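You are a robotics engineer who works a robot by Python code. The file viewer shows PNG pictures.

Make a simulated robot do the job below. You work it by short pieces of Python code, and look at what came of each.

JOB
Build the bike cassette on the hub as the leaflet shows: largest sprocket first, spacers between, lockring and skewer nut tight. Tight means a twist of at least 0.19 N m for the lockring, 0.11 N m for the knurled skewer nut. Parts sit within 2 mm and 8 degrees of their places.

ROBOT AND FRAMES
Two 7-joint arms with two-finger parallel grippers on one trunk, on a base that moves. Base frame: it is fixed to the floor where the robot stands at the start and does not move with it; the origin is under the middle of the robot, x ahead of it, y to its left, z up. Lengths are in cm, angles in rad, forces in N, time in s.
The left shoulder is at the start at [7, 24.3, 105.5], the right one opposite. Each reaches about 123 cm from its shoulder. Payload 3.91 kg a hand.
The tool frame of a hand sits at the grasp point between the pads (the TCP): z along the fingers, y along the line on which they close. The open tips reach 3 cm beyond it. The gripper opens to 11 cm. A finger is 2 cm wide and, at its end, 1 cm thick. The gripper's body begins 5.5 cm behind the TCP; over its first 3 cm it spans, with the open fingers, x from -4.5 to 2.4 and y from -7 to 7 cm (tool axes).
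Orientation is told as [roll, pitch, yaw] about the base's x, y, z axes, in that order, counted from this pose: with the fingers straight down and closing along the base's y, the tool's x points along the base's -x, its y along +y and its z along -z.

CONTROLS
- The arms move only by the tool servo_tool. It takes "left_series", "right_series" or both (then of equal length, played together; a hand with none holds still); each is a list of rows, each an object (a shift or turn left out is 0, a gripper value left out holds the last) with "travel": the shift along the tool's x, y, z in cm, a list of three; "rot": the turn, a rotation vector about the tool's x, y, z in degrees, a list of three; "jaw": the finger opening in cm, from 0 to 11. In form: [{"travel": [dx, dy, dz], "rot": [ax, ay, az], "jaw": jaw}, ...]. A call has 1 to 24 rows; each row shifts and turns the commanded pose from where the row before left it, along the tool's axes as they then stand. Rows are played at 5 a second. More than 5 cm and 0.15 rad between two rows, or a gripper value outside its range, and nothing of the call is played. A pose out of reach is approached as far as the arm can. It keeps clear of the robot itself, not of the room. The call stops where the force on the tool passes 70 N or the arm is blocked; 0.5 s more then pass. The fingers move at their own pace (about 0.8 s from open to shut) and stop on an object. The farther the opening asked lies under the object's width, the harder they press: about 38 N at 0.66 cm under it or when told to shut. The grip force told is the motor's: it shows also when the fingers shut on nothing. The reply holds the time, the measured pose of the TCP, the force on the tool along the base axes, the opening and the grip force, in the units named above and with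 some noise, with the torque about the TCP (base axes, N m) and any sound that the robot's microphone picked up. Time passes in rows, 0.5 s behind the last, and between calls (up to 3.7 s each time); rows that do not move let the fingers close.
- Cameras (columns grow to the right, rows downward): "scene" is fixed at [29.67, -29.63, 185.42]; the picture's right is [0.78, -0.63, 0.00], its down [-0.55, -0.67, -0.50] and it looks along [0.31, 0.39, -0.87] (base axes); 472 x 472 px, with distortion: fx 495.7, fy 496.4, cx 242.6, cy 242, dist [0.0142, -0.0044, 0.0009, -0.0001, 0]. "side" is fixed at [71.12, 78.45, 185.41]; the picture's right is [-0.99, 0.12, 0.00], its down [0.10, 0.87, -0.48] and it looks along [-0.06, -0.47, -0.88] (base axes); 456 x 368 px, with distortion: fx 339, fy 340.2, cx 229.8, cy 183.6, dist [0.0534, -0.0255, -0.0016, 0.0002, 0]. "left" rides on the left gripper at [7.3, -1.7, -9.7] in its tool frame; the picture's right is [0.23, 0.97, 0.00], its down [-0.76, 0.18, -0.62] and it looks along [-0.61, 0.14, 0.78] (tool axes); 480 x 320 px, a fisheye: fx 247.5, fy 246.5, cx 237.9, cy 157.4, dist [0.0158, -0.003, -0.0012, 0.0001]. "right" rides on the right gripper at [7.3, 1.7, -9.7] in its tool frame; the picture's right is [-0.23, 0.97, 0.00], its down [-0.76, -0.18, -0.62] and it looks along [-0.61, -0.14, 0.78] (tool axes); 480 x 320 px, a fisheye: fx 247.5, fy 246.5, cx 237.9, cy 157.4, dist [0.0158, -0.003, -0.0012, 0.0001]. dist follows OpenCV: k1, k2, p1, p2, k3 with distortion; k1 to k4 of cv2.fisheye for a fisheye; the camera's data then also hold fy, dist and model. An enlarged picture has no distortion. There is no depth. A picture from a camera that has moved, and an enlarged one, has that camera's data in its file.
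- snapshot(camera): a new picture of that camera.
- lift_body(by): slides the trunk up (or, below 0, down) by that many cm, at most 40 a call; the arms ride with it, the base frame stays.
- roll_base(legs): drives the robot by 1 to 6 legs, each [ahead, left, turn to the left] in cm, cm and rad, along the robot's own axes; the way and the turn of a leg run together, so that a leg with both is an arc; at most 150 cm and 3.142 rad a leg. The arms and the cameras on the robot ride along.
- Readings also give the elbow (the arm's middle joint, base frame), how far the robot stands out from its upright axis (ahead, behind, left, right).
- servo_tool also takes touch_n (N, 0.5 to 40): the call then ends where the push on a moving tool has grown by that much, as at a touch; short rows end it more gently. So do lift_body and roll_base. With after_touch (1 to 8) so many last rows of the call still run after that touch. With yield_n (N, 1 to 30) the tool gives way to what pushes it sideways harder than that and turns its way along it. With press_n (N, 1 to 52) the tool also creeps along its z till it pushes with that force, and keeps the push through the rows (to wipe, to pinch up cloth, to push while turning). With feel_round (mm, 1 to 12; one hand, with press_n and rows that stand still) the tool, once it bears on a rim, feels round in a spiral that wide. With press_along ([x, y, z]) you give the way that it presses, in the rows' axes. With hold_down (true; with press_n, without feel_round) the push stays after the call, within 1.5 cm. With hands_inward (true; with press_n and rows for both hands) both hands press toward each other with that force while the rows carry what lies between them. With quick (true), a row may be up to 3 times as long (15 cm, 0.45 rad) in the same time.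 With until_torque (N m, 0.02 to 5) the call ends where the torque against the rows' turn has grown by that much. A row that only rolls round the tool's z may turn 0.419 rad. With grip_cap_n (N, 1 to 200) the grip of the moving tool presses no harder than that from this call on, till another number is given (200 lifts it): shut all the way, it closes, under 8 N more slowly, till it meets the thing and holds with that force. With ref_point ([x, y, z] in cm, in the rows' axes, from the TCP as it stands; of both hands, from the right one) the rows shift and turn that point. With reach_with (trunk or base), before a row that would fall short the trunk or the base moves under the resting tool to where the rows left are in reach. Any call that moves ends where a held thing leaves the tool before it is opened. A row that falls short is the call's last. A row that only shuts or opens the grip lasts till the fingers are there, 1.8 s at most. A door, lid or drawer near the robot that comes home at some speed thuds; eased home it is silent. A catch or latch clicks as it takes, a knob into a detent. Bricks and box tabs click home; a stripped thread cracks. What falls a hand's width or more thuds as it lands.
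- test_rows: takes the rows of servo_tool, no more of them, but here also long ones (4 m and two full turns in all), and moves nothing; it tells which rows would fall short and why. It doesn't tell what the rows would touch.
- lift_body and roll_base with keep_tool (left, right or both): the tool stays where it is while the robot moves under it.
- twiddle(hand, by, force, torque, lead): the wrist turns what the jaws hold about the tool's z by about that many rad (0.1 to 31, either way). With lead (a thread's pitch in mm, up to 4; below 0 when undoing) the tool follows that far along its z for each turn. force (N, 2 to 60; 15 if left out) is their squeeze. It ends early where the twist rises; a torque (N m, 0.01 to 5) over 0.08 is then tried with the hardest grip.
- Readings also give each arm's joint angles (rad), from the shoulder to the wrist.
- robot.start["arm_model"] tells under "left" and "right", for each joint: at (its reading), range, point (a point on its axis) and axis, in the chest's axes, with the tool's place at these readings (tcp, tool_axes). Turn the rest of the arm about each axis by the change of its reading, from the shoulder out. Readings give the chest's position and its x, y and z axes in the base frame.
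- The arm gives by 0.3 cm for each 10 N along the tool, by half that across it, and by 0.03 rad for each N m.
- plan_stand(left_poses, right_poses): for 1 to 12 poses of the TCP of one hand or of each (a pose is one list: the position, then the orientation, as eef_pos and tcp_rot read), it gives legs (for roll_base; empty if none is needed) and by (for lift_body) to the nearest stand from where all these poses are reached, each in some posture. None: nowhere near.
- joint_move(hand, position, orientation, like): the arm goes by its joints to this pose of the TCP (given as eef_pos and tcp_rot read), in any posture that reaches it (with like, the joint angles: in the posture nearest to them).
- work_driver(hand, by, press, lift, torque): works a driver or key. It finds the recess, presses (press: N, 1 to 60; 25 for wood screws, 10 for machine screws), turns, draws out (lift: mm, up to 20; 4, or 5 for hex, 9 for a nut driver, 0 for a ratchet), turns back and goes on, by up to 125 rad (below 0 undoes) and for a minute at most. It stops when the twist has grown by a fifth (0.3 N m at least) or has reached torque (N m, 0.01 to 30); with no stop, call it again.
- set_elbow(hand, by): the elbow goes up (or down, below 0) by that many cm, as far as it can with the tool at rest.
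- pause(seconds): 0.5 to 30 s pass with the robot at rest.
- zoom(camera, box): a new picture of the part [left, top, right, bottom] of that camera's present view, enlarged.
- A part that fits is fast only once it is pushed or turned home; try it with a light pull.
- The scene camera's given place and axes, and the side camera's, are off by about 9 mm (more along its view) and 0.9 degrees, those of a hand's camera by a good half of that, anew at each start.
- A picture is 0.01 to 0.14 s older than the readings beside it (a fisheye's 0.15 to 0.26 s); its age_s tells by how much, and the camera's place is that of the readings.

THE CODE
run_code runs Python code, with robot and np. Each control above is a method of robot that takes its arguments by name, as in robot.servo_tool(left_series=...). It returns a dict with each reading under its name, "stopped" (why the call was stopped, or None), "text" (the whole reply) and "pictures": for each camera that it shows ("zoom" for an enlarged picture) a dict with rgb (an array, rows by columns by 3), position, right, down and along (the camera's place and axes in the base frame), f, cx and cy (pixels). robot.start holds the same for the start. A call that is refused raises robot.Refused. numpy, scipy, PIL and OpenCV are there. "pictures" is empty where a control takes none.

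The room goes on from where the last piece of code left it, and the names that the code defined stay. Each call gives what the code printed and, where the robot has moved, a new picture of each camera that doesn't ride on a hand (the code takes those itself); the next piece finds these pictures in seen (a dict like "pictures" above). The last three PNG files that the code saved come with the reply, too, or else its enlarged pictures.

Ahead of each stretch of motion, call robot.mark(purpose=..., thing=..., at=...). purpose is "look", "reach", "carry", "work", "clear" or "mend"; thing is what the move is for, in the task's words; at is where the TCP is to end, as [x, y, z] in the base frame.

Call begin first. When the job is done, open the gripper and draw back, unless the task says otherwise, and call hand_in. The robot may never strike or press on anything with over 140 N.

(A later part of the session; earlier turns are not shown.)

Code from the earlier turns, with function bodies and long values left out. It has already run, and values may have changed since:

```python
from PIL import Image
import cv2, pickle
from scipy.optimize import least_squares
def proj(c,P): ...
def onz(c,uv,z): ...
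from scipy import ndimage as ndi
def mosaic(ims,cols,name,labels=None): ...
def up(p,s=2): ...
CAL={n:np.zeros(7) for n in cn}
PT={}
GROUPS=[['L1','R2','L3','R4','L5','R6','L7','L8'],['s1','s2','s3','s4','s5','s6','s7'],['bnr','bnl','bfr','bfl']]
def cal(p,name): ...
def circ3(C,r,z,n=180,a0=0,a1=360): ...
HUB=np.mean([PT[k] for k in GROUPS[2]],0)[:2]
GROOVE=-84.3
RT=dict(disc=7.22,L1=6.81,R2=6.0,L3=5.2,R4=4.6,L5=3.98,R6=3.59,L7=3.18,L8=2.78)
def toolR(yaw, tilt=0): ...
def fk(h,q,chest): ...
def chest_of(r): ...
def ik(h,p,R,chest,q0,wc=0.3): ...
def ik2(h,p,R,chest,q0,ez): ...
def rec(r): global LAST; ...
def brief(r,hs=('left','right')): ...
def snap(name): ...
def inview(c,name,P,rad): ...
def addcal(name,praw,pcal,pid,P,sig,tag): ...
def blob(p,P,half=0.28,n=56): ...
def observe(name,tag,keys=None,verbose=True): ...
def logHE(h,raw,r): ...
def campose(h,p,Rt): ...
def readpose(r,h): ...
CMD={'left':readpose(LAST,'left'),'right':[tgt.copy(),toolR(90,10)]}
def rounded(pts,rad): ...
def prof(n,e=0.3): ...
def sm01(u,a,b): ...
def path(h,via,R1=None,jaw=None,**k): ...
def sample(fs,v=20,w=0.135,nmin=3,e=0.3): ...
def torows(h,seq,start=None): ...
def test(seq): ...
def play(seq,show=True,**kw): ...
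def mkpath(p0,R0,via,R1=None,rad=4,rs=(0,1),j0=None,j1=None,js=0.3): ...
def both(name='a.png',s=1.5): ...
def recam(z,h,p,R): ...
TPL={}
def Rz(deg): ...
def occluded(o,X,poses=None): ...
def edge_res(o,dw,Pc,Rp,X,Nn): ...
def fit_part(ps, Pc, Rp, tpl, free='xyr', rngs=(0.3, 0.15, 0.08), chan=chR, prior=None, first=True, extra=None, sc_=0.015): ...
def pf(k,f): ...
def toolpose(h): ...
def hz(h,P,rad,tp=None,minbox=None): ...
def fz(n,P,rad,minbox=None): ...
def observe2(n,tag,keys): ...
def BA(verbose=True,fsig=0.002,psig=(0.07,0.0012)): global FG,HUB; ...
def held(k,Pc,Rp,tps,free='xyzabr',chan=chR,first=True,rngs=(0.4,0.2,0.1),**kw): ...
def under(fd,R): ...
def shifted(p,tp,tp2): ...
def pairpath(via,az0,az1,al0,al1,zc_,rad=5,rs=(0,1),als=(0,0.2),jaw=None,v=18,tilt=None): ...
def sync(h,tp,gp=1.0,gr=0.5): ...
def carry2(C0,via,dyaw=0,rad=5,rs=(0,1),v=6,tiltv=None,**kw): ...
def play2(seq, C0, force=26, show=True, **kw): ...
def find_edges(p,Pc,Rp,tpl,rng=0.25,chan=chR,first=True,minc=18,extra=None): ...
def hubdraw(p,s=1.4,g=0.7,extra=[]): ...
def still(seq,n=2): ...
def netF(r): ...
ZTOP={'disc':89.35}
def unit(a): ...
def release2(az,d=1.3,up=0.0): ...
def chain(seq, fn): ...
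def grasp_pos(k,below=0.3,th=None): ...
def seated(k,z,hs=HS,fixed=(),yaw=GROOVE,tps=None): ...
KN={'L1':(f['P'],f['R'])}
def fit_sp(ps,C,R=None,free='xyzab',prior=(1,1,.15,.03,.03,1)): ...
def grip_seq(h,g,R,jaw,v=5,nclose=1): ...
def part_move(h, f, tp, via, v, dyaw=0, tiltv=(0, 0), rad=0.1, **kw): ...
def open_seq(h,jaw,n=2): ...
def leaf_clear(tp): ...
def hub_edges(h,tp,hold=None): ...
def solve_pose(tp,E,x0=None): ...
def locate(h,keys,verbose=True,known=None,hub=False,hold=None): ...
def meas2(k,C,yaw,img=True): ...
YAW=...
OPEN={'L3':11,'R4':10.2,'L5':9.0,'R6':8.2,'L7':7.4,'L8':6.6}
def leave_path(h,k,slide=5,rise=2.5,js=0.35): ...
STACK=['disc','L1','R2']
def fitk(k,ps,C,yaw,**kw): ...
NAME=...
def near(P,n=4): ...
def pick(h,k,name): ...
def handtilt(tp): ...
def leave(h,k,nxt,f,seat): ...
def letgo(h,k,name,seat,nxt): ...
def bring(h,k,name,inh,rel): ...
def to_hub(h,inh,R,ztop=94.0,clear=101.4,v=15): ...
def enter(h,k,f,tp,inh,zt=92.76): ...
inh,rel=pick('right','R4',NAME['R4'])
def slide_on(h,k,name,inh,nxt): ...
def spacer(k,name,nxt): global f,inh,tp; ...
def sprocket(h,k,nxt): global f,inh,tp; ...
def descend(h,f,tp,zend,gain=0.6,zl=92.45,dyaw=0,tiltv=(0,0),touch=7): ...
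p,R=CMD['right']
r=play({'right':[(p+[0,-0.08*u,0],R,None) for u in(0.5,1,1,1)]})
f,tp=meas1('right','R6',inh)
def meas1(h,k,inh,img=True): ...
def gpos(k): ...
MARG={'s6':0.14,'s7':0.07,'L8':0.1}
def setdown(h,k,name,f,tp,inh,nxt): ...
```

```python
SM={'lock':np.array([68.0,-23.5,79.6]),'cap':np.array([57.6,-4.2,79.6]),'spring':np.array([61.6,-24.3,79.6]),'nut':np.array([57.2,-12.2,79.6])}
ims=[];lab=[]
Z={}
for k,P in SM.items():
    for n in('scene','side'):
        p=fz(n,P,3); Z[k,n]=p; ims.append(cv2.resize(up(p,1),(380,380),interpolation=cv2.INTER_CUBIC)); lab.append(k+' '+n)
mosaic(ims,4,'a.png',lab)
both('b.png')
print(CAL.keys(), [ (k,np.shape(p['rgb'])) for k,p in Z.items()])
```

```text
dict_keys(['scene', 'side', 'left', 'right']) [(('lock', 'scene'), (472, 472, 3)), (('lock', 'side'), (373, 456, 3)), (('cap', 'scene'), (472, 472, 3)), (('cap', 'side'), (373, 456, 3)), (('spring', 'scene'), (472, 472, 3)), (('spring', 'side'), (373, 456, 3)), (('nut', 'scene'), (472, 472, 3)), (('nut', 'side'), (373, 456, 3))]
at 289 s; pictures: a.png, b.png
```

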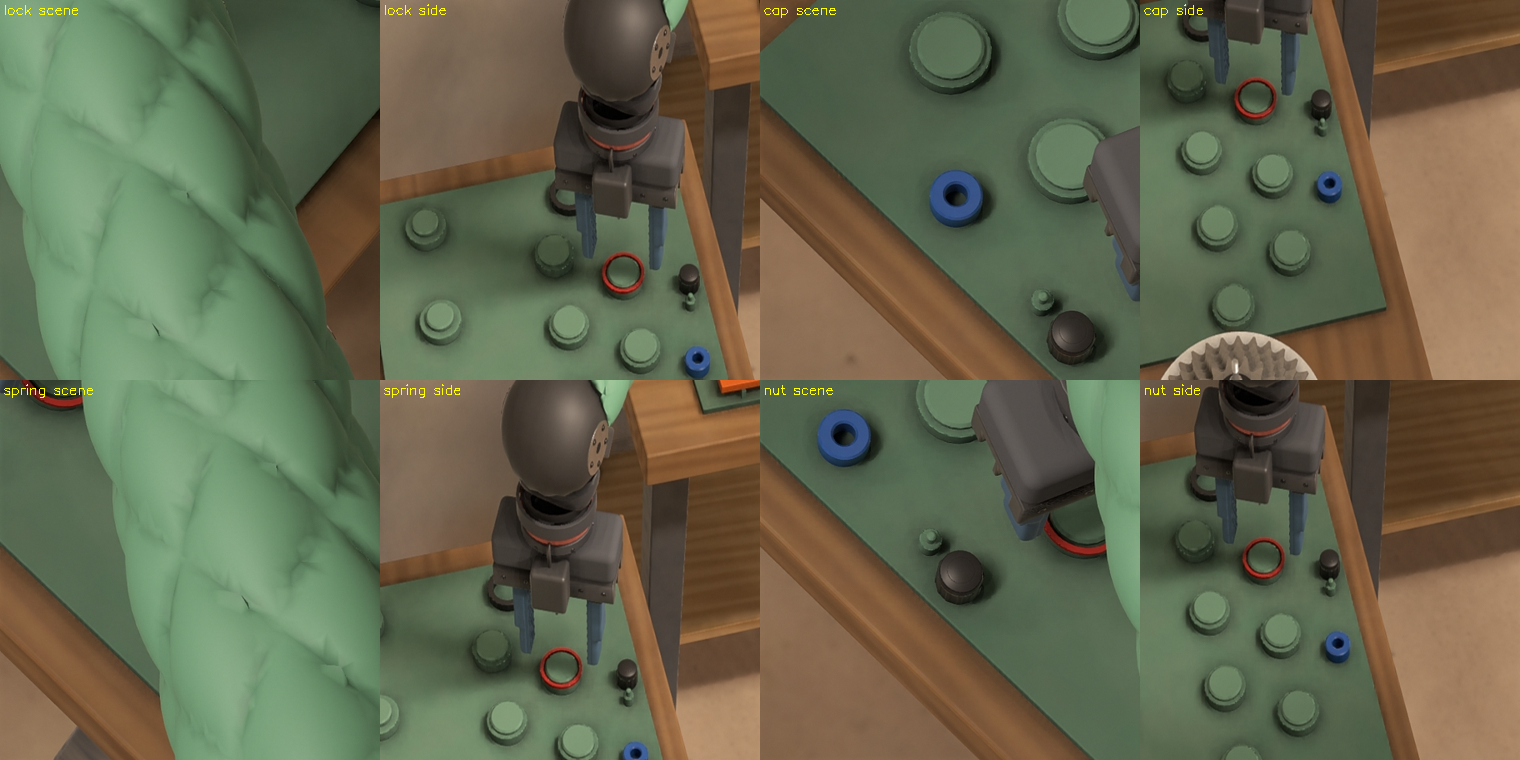

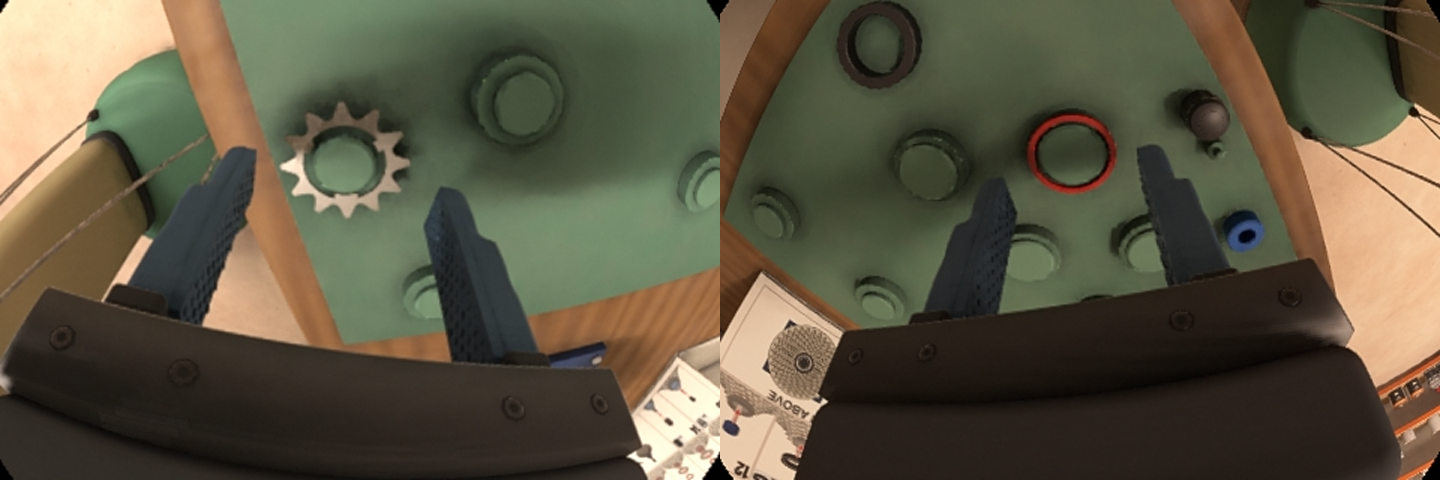

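```python
tp=locate('right',['s7'])
ims=[];lab=[]
for k,P in SM.items():
    try:
        p=hz('right',P,3.0,tp); Z[k,'r1']=p; ims.append(np.clip(255*(up(p,1.5)/255.)**0.7,0,255).astype(np.uint8)); lab.append(k)
    except Exception as e: print(k,e)
mosaic(ims,2,'a.png',lab)
```

```text
locate right ['s7']  corr [-0.019  0.033 -0.022] | vs CMD [0.006 0.116 0.011] [ 0.321 -0.012  0.083]
at 289 s; pictures: a.png
```

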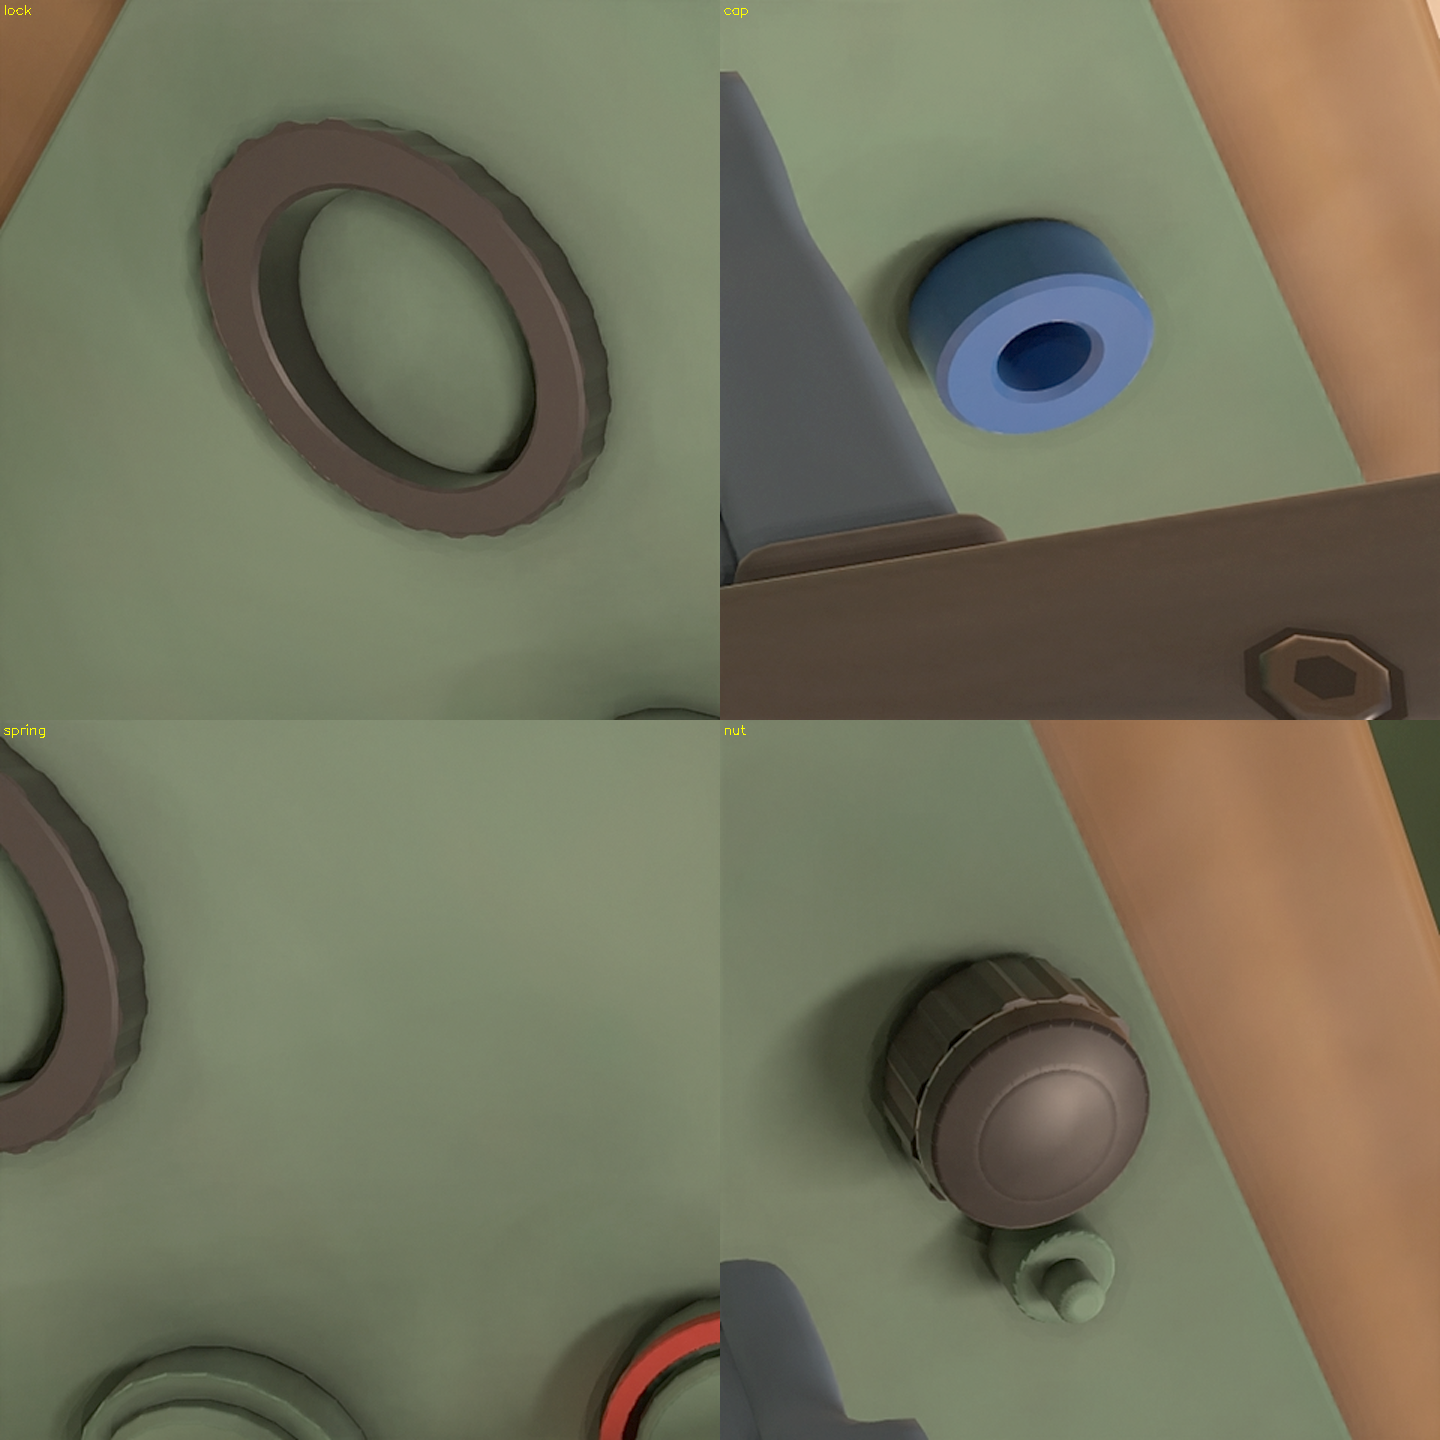

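```python
c=cal(recam(snap('right'),'right',*tp),'right')
print(proj(c,[[61.6,-24.3,78.6],[61.6,-24.3,80],[68,-23.5,79.3]]))
print(onz(c,[[240,0],[200,0],[160,0],[280,0]],78.6))
mosaic([up(snap('scene'),1.6),up(snap('side'),1.6)],2,'a.png')
st=robot.start['pictures']; print(st.keys())
ims=[]
for n in('scene','side'):
    p=cal(st[n],n); uv=proj(p,[[63,-22,79.3]])[0]; x,y=uv.astype(int)
    ims.append(cv2.resize(np.asarray(p['rgb']).astype(np.uint8)[max(0,y-50):y+50,max(0,x-50):x+50],None,fx=7,fy=7,interpolation=cv2.INTER_CUBIC))
mosaic(ims,2,'b.png')
import os; print([f for f in os.listdir('.')][:80])
```

```text
[[175.155 -39.597]
 [169.625 -41.57 ]
 [104.842  31.338]]
[[ 59.727 -19.825  78.6  ]
 [ 61.816 -21.184  78.6  ]
 [ 63.891 -22.732  78.6  ]
 [ 57.544 -18.597  78.6  ]]
dict_keys(['scene', 'right', 'left', 'side'])
['now.json', '.link', '.new', 'a.png', '.mark', 'c.png', '.shown', 'printed.txt', 'pics', 'b.png']
at 289 s; pictures: a.png, b.png
```

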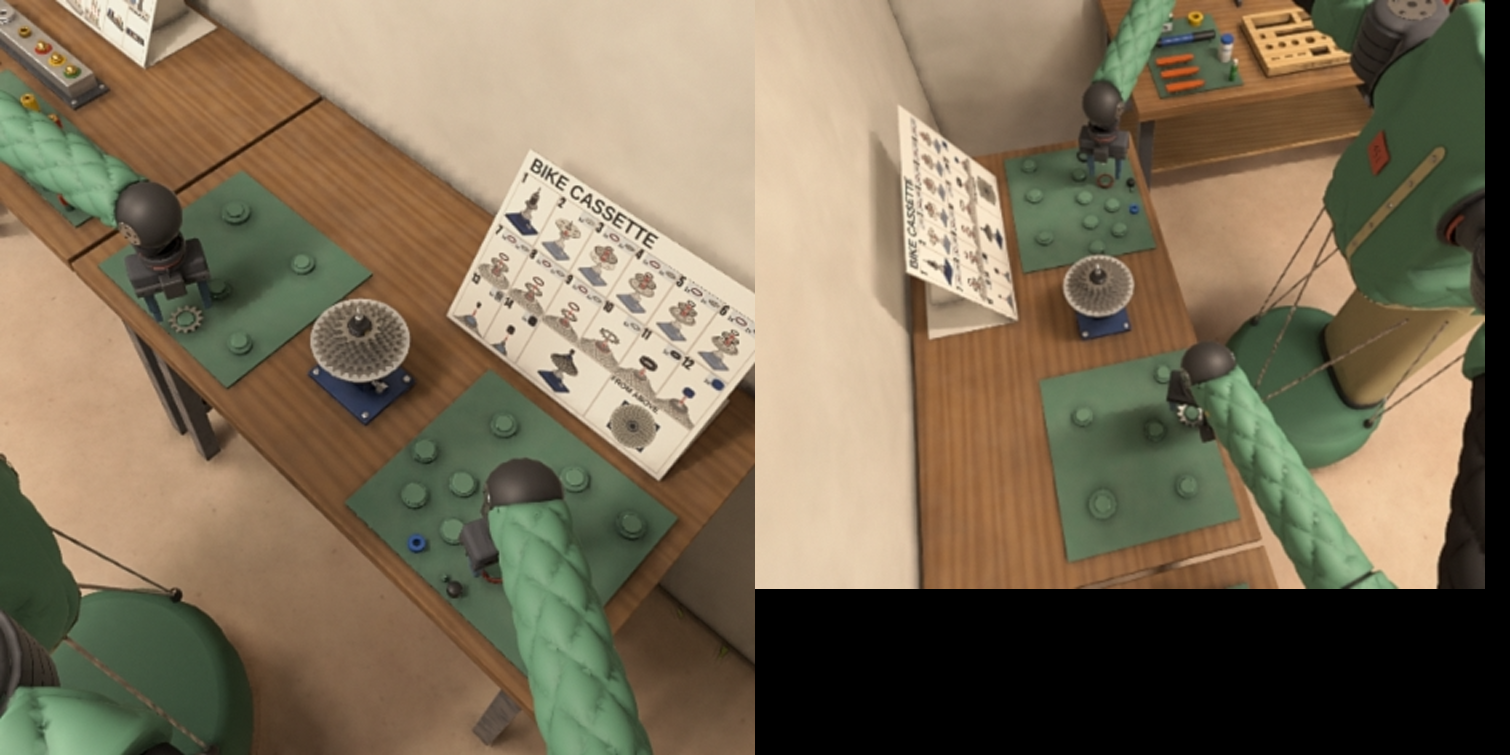

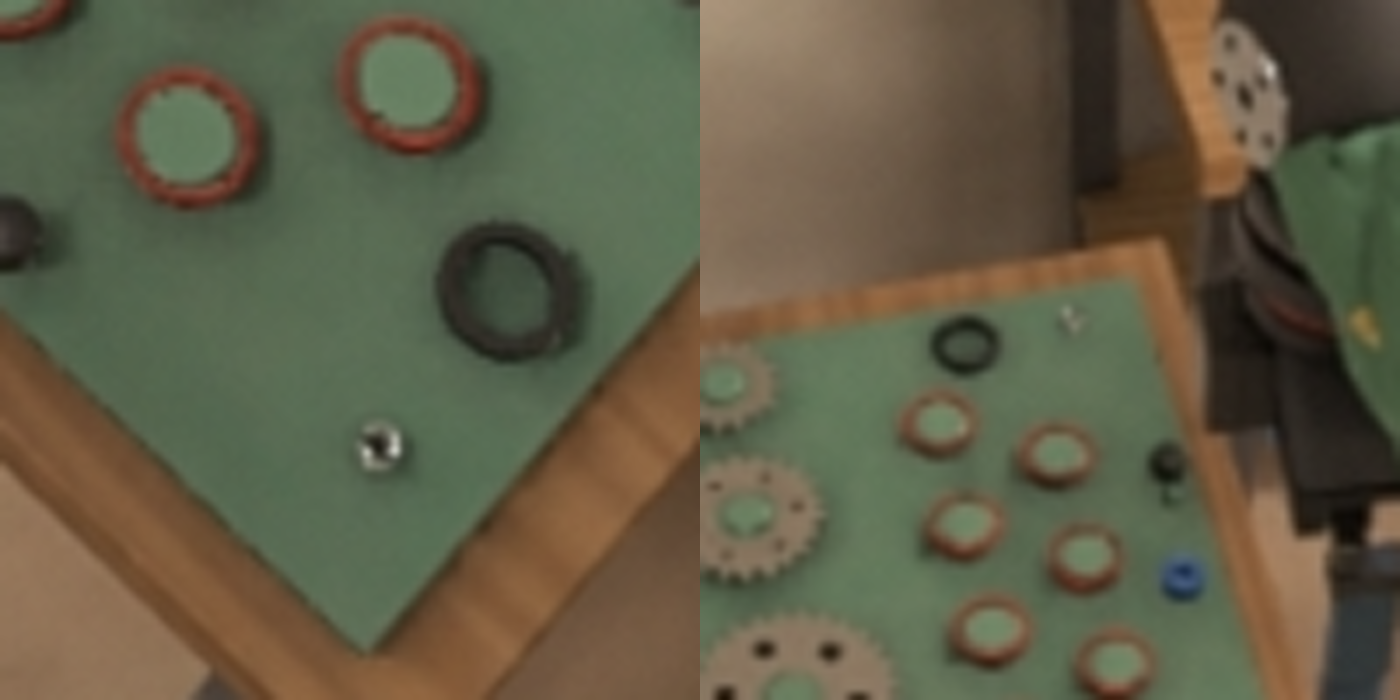

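```python
def gimg(p):
    if '_g' not in p: p['_g']=ndi.gaussian_filter(np.asarray(p['rgb']).astype(float),(0.8,0.8,0))
    return p['_g']
def cedges(p,C,r,z,a0=0,a1=360,rng=6,n=120,minS=1.0,R=None):
    X=circ3(C,r,z,n,a0,a1); X2=circ3(C,r,z,n,a0+.5,a1+.5)
    uv=proj(p,X); t=proj(p,X2)-uv; t/=np.linalg.norm(t,axis=1)[:,None]; nn=np.c_[t[:,1],-t[:,0]]
    s=np.arange(-rng,rng+.01,0.25); Q=uv[:,None]+s[None,:,None]*nn[:,None]; G=gimg(p)
    v=np.stack([ndi.map_coordinates(G[...,c],[Q[...,1],Q[...,0]],order=1,mode='nearest') for c in range(3)],-1)
    g=np.linalg.norm(ndi.gaussian_filter1d(v,2,axis=1,order=1),axis=2)*4; i=g.argmax(1); ok=(i>0)&(i<len(s)-1)&(g.max(1)>minS)
    H,W=G.shape[:2]; ok&=(uv[:,0]>3)&(uv[:,0]<W-3)&(uv[:,1]>3)&(uv[:,1]<H-3)
    return Q[np.arange(n),i][ok]
def cfit(obs,C,r,z,free='xyrz',rngs=(8,4,2.5),sc=0.01):
    # obs: list of (picture,a0,a1); one level circle
    x=np.array([C[0],C[1],r,z],float); idx=['xyrz'.index(c) for c in free]
    for rng in rngs:
        E=[(p,cedges(p,x[:2],x[2],x[3],a0,a1,rng)) for p,a0,a1 in obs]
        def res(y):
            w=x.copy(); w[idx]=y
            return np.concatenate([np.linalg.norm(onz(p,uv,w[3])[:,:2]-w[:2],axis=1)-w[2] for p,uv in E if len(uv)])
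        s=least_squares(res,x[idx],loss='cauchy',f_scale=sc); x[idx]=s.x
    return x,len(s.fun),float(np.mean(np.abs(s.fun)<0.025))
def ptsfit(p,pts,z,s=1.5):
    W=onz(p,(np.array(pts,float)+.5)/s-.5,z)[:,:2]
    r=least_squares(lambda x:np.linalg.norm(W-x[:2],axis=1)-x[2],[*W.mean(0),1]); return r.x,np.round(r.fun,3)
p=Z['lock','r1']
inner=[(345,184),(275,205),(251,265),(275,365),(340,445),(440,492),(510,470),(540,395),(505,280),(430,208)]
for z in(79.1,79.3,79.5): print(z,ptsfit(p,inner,z))
bot=[(352,190),(312,215),(299,270),(322,360),(380,432),(450,468),(490,472)]
for z in(78.5,78.6): print('bot',z,ptsfit(p,bot,z))
p=Z['cap','r1']
o=np.array([720,0])
topf=np.array([(1095,286),(1040,292),(980,328),(948,380),(970,420),(1020,432),(1090,412),(1140,368),(1152,325)])-o
for z in(79.3,79.5,79.7): print('cap',z,ptsfit(p,topf,z))
p=Z['cap','scene']; print(np.shape(p['rgb']))
ims=[]
for k in('cap','nut'):
    for n in('scene','side'):
        q=fz(n,SM[k],2); Z[k,n]=q; uv=proj(q,SM[k])[0].astype(int); print(k,n,uv); 
        ims.append(np.clip(255*(up(q,1.5)/255.)**0.7,0,255).astype(np.uint8))
mosaic(ims,2,'a.png')
```

```text
79.1 (array([ 68.207, -23.67 ,   1.578]), array([-0.043,  0.   ,  0.003,  0.008,  0.006,  0.009, -0.023, -0.018,  0.041,  0.016]))
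79.3 (array([ 68.097, -23.633,   1.558]), array([-0.042,  0.   ,  0.003,  0.008,  0.005,  0.009, -0.023, -0.017,  0.04 ,  0.016]))
79.5 (array([ 67.988, -23.597,   1.538]), array([-0.042,  0.   ,  0.003,  0.008,  0.005,  0.009, -0.022, -0.017,  0.04 ,  0.015]))
bot 78.5 (array([ 68.107, -23.628,   1.495]), array([-0.011,  0.022, -0.012, -0.006,  0.009, -0.005,  0.002]))
bot 78.6 (array([ 68.055, -23.611,   1.486]), array([-0.011,  0.022, -0.012, -0.006,  0.009, -0.005,  0.002]))
cap 79.3 (array([57.573, -4.102,  1.124]), array([ 0.002, -0.008, -0.034,  0.028,  0.016, -0.003, -0.029, -0.007,  0.034]))
cap 79.5 (array([57.597, -4.313,  1.109]), array([ 0.002, -0.008, -0.034,  0.028,  0.016, -0.003, -0.029, -0.007,  0.034]))
cap 79.7 (array([57.621, -4.523,  1.095]), array([ 0.002, -0.007, -0.033,  0.027,  0.016, -0.003, -0.028, -0.007,  0.033]))
(472, 472, 3)
cap scene [236 235]
cap side [228 183]
nut scene [234 237]
nut side [229 184]
at 289 s; pictures: a.png
```

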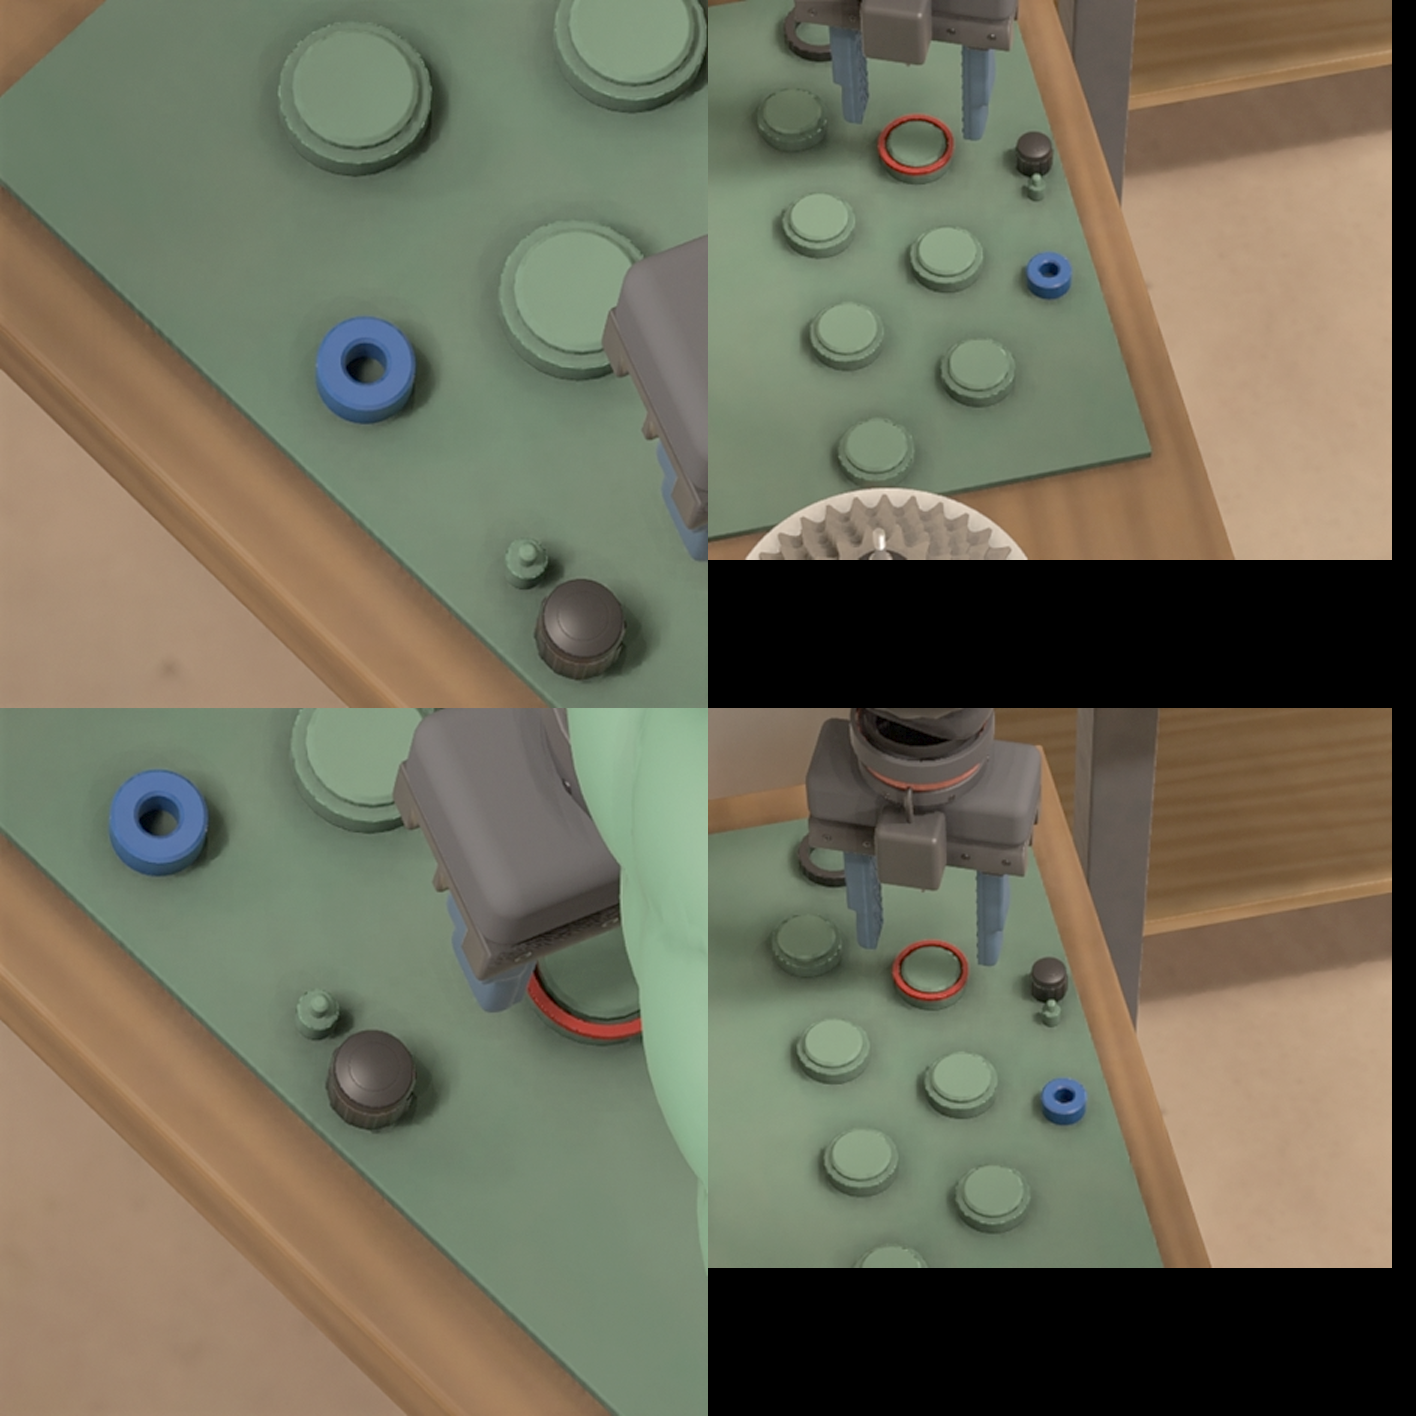

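```python
PT['lock']=np.array([68.09,-23.62,79.3]); YAW['lock']=72; OPEN['lock']=5.4; NAME['lock']='lockring'
GZ={'s7':82.35,'s6':82.25,'L8':82.22,'lock':81.75}
def gpos(k): return np.array([*PT[k][:2],GZ.get(k,82.19 if k in GROUPS[1] else 82.14)])
inh,rel=pick('right','s7','spacer 7'); f,tp=bring('right','s7','spacer 7',inh,rel)
```

```text
locate right ['s7']  corr [-0.02   0.034 -0.024] | vs CMD [0.006 0.117 0.01 ] [ 0.321 -0.012  0.083]
s7 [ 63.664 -14.037  79.727] yaw -0.00 tilt [ 0.03 -0.07] n 120 inl 1.00 rms 0.005 sd [0.005 0.008 0.019 0.004 0.004]
t 290.6 stopped: None
  right [63.68, -14.04, 82.48] [ 0.    0.29 72.14] F [-1.3, 0.5, 0.5] M [0.02, 0.04, -0.01] w 4.01 g 18.1 elb [34.47, -50.73, 119.36]
  * left_mean force [-0.07, -0.05, 0.28]
  * right_mean force [-0.54, 0.27, 0.12]
  * right joints allow a turn about the tool's z of [3.316, -2.618]
  err right [ 0.016 -0.003  0.13 ] [-0.273  0.088  0.135] n 6
s7 [ 63.7   -14.036  79.765] yaw -0.00 tilt [-0.307 -0.022] n 102 inl 0.95 rms 0.007 sd [0.008 0.011 0.024 0.004 0.004]
in tool [-0.04   0.008  2.671] rel yaw -72.08578060989079
t 296.3 stopped: None
  right [68.89, 21.48, 96.6] [-0.11  0.23 72.14] F [-0.9, 0.0, -0.1] M [0.02, -0.02, 0.0] w 4.01 g 18.5 elb [59.13, -27.25, 123.87]
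  * left_mean force [-0.02, 0.08, 0.01]
  * right_mean force [-0.2, -0.21, 0.06]
  * right joints allow a turn about the tool's z of [2.793, -3.142]
  err right [ 0.047 -0.142 -0.171] [-0.253 -0.038  0.136] n 24
locate right ['disc', 'L7', 'L8'] hub 59 inl 0.88 shift [ 0.019 -0.016 -0.02 ] corr [-0.038 -0.038  0.014] | vs CMD [ 0.095 -0.067 -0.109] [-0.21  -0.065  0.04 ]
s7 [68.954 21.591 93.972] yaw 0.00 tilt [-0.203 -0.251] n 93 inl 0.88 rms 0.009 sd [0.008 0.013 0.026 0.005 0.004]
   off [ 0.106 -0.072] in tool [-0.048  0.002  2.689]
    scene off [ 0.095 -0.071] n 41 inl 1.00
    blended [ 0.1   -0.071]
t 297.4 stopped: None
  right [68.85, 21.53, 96.13] [-0.29  0.23 72.14] F [-0.5, 0.4, 0.1] M [0.03, 0.0, -0.02] w 4.01 g 18.6 elb [58.9, -27.26, 123.81]
  * left_mean force [0.08, 0.04, 0.07]
  * right_mean force [-0.24, -0.38, -0.25]
  * right joints allow a turn about the tool's z of [2.793, -3.142]
  err right [-0.015 -0.069  0.17 ] [-0.453 -0.247  0.136] n 5
locate right ['disc', 'L7', 'L8'] hub 56 inl 0.66 shift [ 0.024 -0.022 -0.018] corr [-0.029 -0.007  0.022] | vs CMD [ 0.012 -0.085  0.063] [-0.347 -0.127  0.028]
s7 [68.889 21.545 93.344] yaw 0.00 tilt [-0.302 -0.232] n 97 inl 0.86 rms 0.008 sd [0.007 0.011 0.023 0.004 0.004]
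   off [ 0.041 -0.119] in tool [-0.041  0.004  2.678]
    scene off [ 0.034 -0.117] n 42 inl 0.93
    blended [ 0.037 -0.118]
at 297 s; pictures: scene, side, a.png
```

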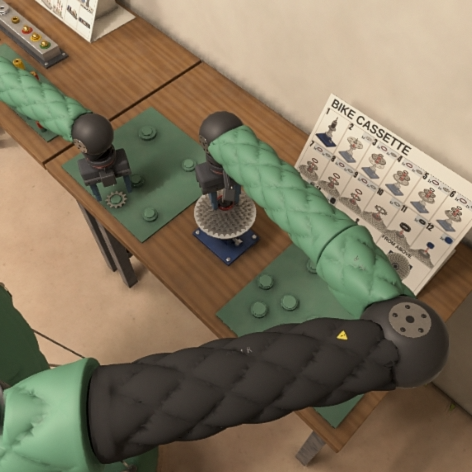

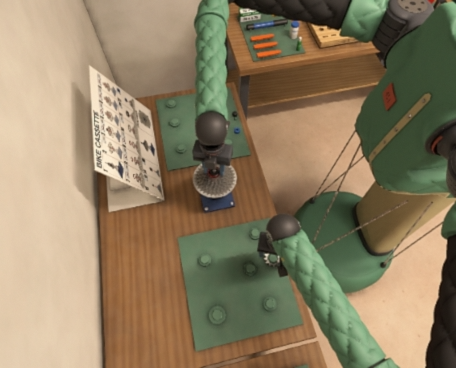

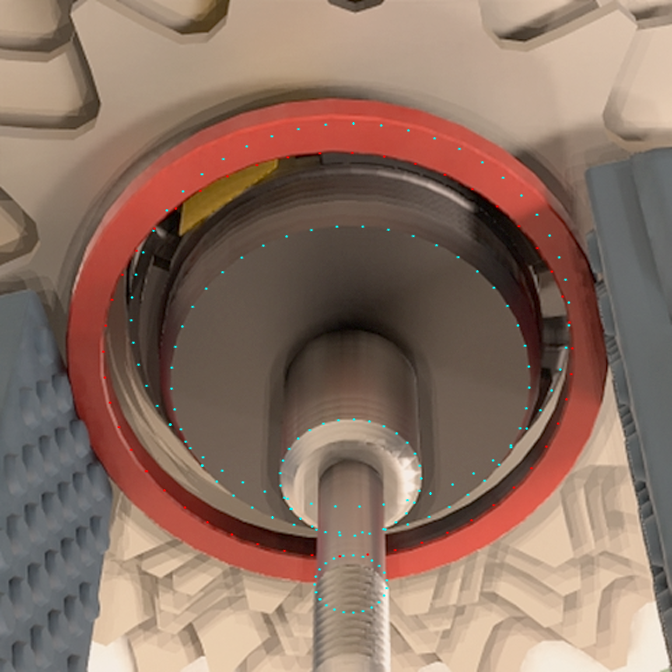

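```python
f2=setdown('right','s7','spacer 7',f,tp,inh,'lock')
```

```text
t 298.6 stopped: None
  right [68.77, 21.64, 95.43] [-0.29  0.23 72.08] F [0.7, -0.2, -0.8] M [0.0, -0.04, 0.01] w 4.01 g 18.5 elb [58.97, -27.43, 123.64]
  * right joints allow a turn about the tool's z of [2.793, -3.142]
  err right [-0.042  0.07   0.038] [-0.573 -0.296  0.078] n 5
part top about 92.76, wanted 92.71, seat 92.60
t 299.4 stopped: None
  right [68.99, 21.64, 95.38] [ 0.29  0.11 72.14] F [0.0, -1.0, 0.0] M [-0.02, -0.02, 0.01] w 5.41 g 0.1 elb [58.86, -27.35, 123.15]
  * left_mean force [0.01, -0.18, -0.11]
  * right_mean force [0.04, -0.24, 0.15]
  * right joints allow a turn about the tool's z of [2.793, -3.142]
  err right [ 0.178  0.07  -0.012] [-0.287  0.213  0.136] n 1
locate right ['disc', 'L7', 'L8']  corr [-0.103  0.003  0.051] | vs CMD [0.018 0.088 0.03 ] [-0.244  0.185  0.049]
seated s7 [68.823 21.696 92.604] yaw 0.00 tilt [-0.  0.] n 105 inl 0.76 rms 0.009 sd [0.005 0.006 0.011]
t 304.5 stopped: None
  right [68.13, -23.6, 84.27] [ 0.    0.11 72.14] F [0.2, -0.4, -0.5] M [0.02, -0.03, -0.02] w 5.41 g 0.0 elb [30.09, -52.49, 120.65]
  * right joints allow a turn about the tool's z of [3.491, -2.443]
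  err right [0.04 0.02 0.02] [-0.109  0.035  0.135] n 22
fixed cameras s7 [68.831 21.709 92.576] yaw 0.00 tilt [-0.  0.] n 221 inl 0.94 rms 0.013 sd [0.002 0.002 0.003]
fixed cameras L7 [68.882 21.677 92.289] yaw -84.10 tilt [-0.412 -0.068] n 171 inl 0.66 rms 0.014 sd [0.003 0.003 0.005 0.003 0.002 0.001]
at 305 s; pictures: scene, side, a.png
```

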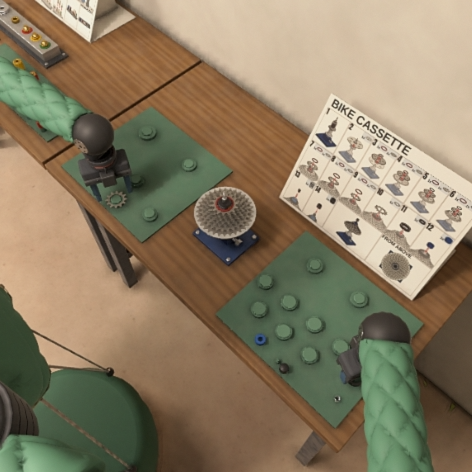

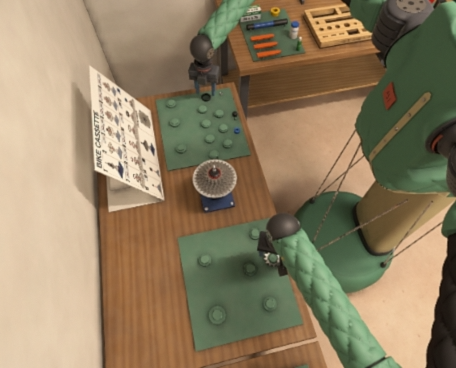

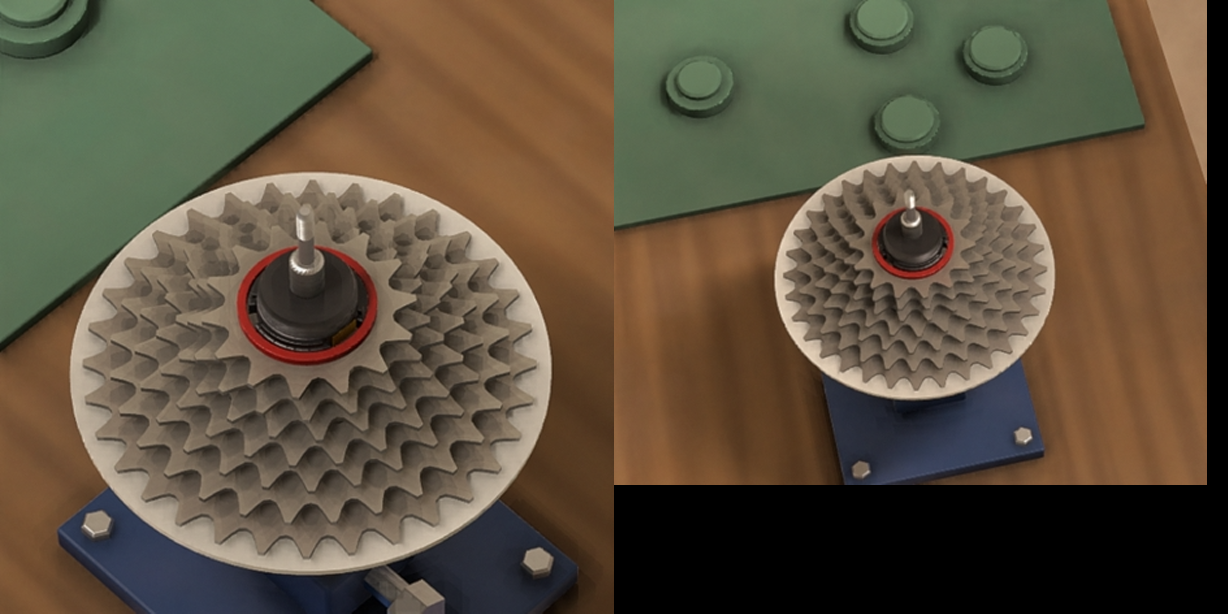

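```python
ZTOP['s7']=92.59; print(NAME['L8'])
inh,rel=pick('left','L8',NAME['L8']); f,tp=bring('left','L8',NAME['L8'],inh,rel)
```

```text
smallest sprocket
locate left ['L8']  corr [-0.054  0.067 -0.03 ] | vs CMD [ 0.07  -0.009  0.133] [0.177 0.097 0.16 ]
L8 [53.376 47.766 79.626] yaw -94.27 tilt [-0.045 -0.005] n 101 inl 1.00 rms 0.003 sd [0.003 0.01  0.021 0.004 0.004 0.002]
t 306.3 stopped: None
  left [53.38, 47.92, 82.23] [  -0.06    0.23 -109.38] F [-0.1, 0.6, -0.1] M [0.02, 0.0, 0.0] w 5.23 g 29.5 elb [34.19, 93.93, 109.34]
  * left_mean force [0.34, 0.08, 0.68]
  * right_mean force [-0.13, -0.11, -0.01]
  * left joints allow a turn about the tool's z of [2.443, -4.014]
  err left [0.004 0.154 0.01 ] [ 0.235 -0.022 -0.052] n 6
L8 [53.372 47.769 79.742] yaw -94.18 tilt [0.362 0.729] n 97 inl 1.00 rms 0.004 sd [0.003 0.011 0.018 0.003 0.004 0.002]
in tool [-0.103 -0.017  2.522] rel yaw 15.261255050670243
t 310.8 stopped: None
  left [68.91, 21.78, 96.46] [  0.11  -0.06 -99.64] F [-0.3, 0.9, -0.7] M [0.03, -0.05, 0.0] w 5.23 g 29.7 elb [57.71, 70.87, 110.1]
  * left_mean force [0.32, 0.01, -0.01]
  * right_mean force [0.12, -0.24, -0.16]
  * left joints allow a turn about the tool's z of [2.618, -3.316]
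  err left [ 0.029  0.018 -0.162] [-0.076 -0.103 -0.076] n 22
locate left ['disc'] hub 61 inl 0.72 shift [ 0.026  0.004 -0.02 ] corr [-0.019 -0.028  0.137] | vs CMD [-0.039 -0.005  0.017] [-0.107  0.029 -0.102]
L8 [68.808 21.67  94.149] yaw -84.36 tilt [-0.125  0.722] n 74 inl 0.89 rms 0.006 sd [0.003 0.014 0.021 0.005 0.005 0.002]
   off [-0.04   0.007] in tool [-0.087 -0.018  2.49 ]
    scene off [-0.122 -0.086] n 48 inl 0.92
    blended [-0.085 -0.045]
t 312.1 stopped: None
  left [68.85, 21.7, 95.59] [  0.69   0.23 -99.64] F [0.5, -1.1, 0.6] M [-0.01, 0.0, -0.02] w 5.23 g 29.8 elb [57.4, 71.0, 110.57]
  * left_mean force [0.05, -0.38, -0.37]
  * right_mean force [-0.48, -0.23, -0.24]
  * left joints allow a turn about the tool's z of [2.618, -3.316]
  err left [ 0.016 -0.033 -0.06 ] [ 0.025 -0.21  -0.14 ] n 6
locate left ['disc'] hub 57 inl 0.51 shift [ 0.023  0.022 -0.028] corr [-0.052  0.051  0.017] | vs CMD [ 0.039  0.037 -0.019] [-0.097 -0.127 -0.131]
L8 [68.87  21.68  93.125] yaw -84.37 tilt [0.008 0.243] n 87 inl 0.91 rms 0.005 sd [0.003 0.012 0.019 0.004 0.004 0.002]
   off [0.023 0.016] in tool [-0.094 -0.015  2.505]
    scene off [ 0.007 -0.023] n 46 inl 0.98
    blended [ 0.014 -0.005]
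at 312 s; pictures: scene, side, a.png
```

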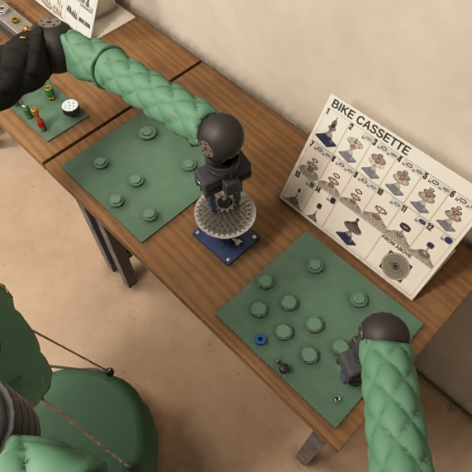

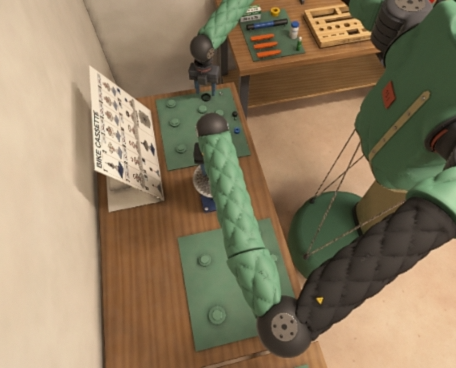

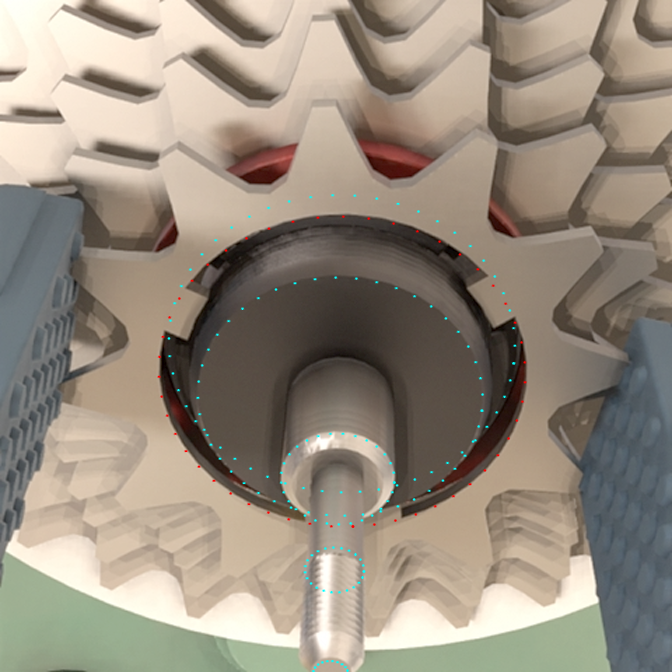

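```python
robot.mark(purpose='carry',thing=NAME['L8'],at=[*HUB,92.87+2.505])
f,tp,Fz=enter('left','L8',f,tp,inh,zt=92.86); print('Fz',Fz)
```

```text
t 313.6 stopped: None
  left [68.88, 21.72, 95.27] [  0.57   0.23 -99.64] F [-0.9, 0.0, 0.8] M [-0.01, 0.03, 0.0] w 5.23 g 30.2 elb [57.69, 71.0, 110.14]
  * left_mean force [0.49, 0.0, 0.23]
  * right_mean force [-0.05, -0.03, -0.06]
  * left joints allow a turn about the tool's z of [2.618, -3.316]
  err left [ 0.028 -0.034 -0.095] [ 0.044 -0.097 -0.191] n 7
locate left ['disc'] hub 63 inl 0.68 shift [ 0.011  0.014 -0.019] corr [-0.118  0.124  0.081] | vs CMD [-0.06   0.063  0.043] [-0.019 -0.085 -0.21 ]
L8 [68.788 21.727 92.899] yaw -84.43 tilt [0.015 0.296] n 90 inl 0.93 rms 0.008 sd [0.003 0.012 0.018 0.004 0.004 0.002]
   off [-0.06   0.064] in tool [-0.096 -0.014  2.509]
    scene off [-0.058 -0.02 ] n 49 inl 1.00
    blended [-0.059  0.018]
Fz 0.23
at 314 s; pictures: scene, side, a.png
```

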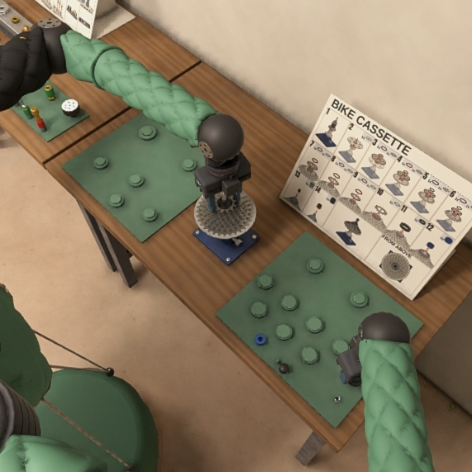

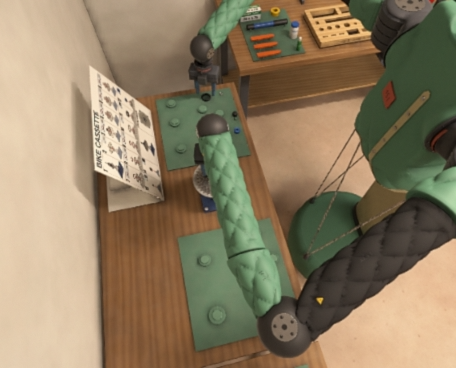

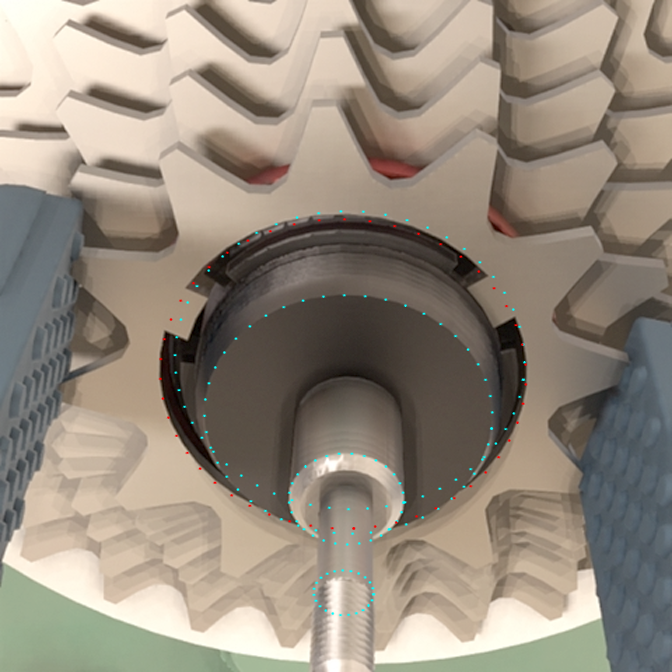

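```python
h='left'; k='L8'; seat=92.77
robot.mark(purpose='clear',thing=NAME[k],at=list(CMD[h][0]))
r=play(open_seq(h,6.1,1)); C=np.array([*HUB,seat])
tp=locate(h,['disc'],hub=True,hold=(C,RT[k]))
f=fitk(k,[hz(h,C,RT[k]+.35,tp)],C,GROOVE); pf('seated '+k,f); sync(h,tp,0.8,0.6)
Image.fromarray(up(hz(h,C,RT[k]+.5,tp),1.5)).save('a.png')
ok=abs(f['P'][2]-seat)<0.09 and np.abs(f['tilt']).max()<1.5
p0=CMD[h][0]; u=CMD[h][1][:,0]*[1,1,0]; u/=np.linalg.norm(u)
end=np.array([*HUB,100.0])+18.5*u
seq=still(sample({h:path(h,[p0+[0,0,2.5]+0.1*u,p0+[0,0,3.2]+5*u,end],toolR(-99.6,35),rad=[1.5,3],rs=(0.3,1.0))},v=15),1); t=test(seq); print(t,ok)
if ok and t.startswith('every'):
    robot.mark(purpose='clear',thing=NAME[k],at=list(end)); r=play(seq)
    ps=[fz(n,C,RT[k]+.5) for n in('scene','side')]
    f2=fit_part(ps,f['P'],f['R'],TPL[k],'xyzabr',chan=None,rngs=(0.2,0.1)); pf('fixed cameras '+k,f2)
    KN[k]=(f2['P'],f2['R']); STACK.append(k); ZTOP[k]=f2['P'][2]
    mosaic([up(fz(n,C,6),1.3) for n in('scene','side')]+[up(snap('left'),1.3),up(hz('left',[*HUB,94],4),1.3)],2,'b.png')
```

```text
t 314.6 stopped: None
  left [68.91, 21.69, 95.24] [  0.57   0.23 -99.64] F [0.6, -0.4, -0.5] M [-0.02, 0.0, 0.01] w 6.1 g 0.1 elb [57.61, 70.74, 110.04]
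  * left_mean force [-0.05, 0.22, 0.15]
  * right_mean force [-0.12, -0.12, -0.08]
  * left joints allow a turn about the tool's z of [2.618, -3.316]
  err left [ 0.058 -0.064 -0.125] [ 0.044 -0.097 -0.191] n 1
locate left ['disc'] hub 61 inl 0.70 shift [ 0.02   0.015 -0.023] corr [-0.083  0.093  0.037] | vs CMD [ 0.004 -0.004 -0.035] [ 0.001 -0.021 -0.209]
seated L8 [68.865 21.67  92.81 ] yaw -84.63 tilt [-0.368  0.106] n 91 inl 0.91 rms 0.007 sd [0.003 0.012 0.018 0.004 0.004 0.002]
every row is in reach True
t 317.1 stopped: None
  left [71.88, 39.87, 100.02] [  0.   -35.18 -99.52] F [0.2, -0.7, -0.2] M [0.0, 0.03, -0.05] w 6.1 g 0.0 elb [41.4, 89.12, 108.69]
  * left joints allow a turn about the tool's z of [2.094, -3.84]
  err left [-0.044 -0.036  0.02 ] [-0.177  0.03   0.077] n 12
fixed cameras L8 [68.836 21.641 92.778] yaw -84.68 tilt [-0.3    0.043] n 174 inl 0.96 rms 0.013 sd [0.003 0.003 0.004 0.002 0.002 0.001]
at 317 s; pictures: scene, side, a.png, b.png
```

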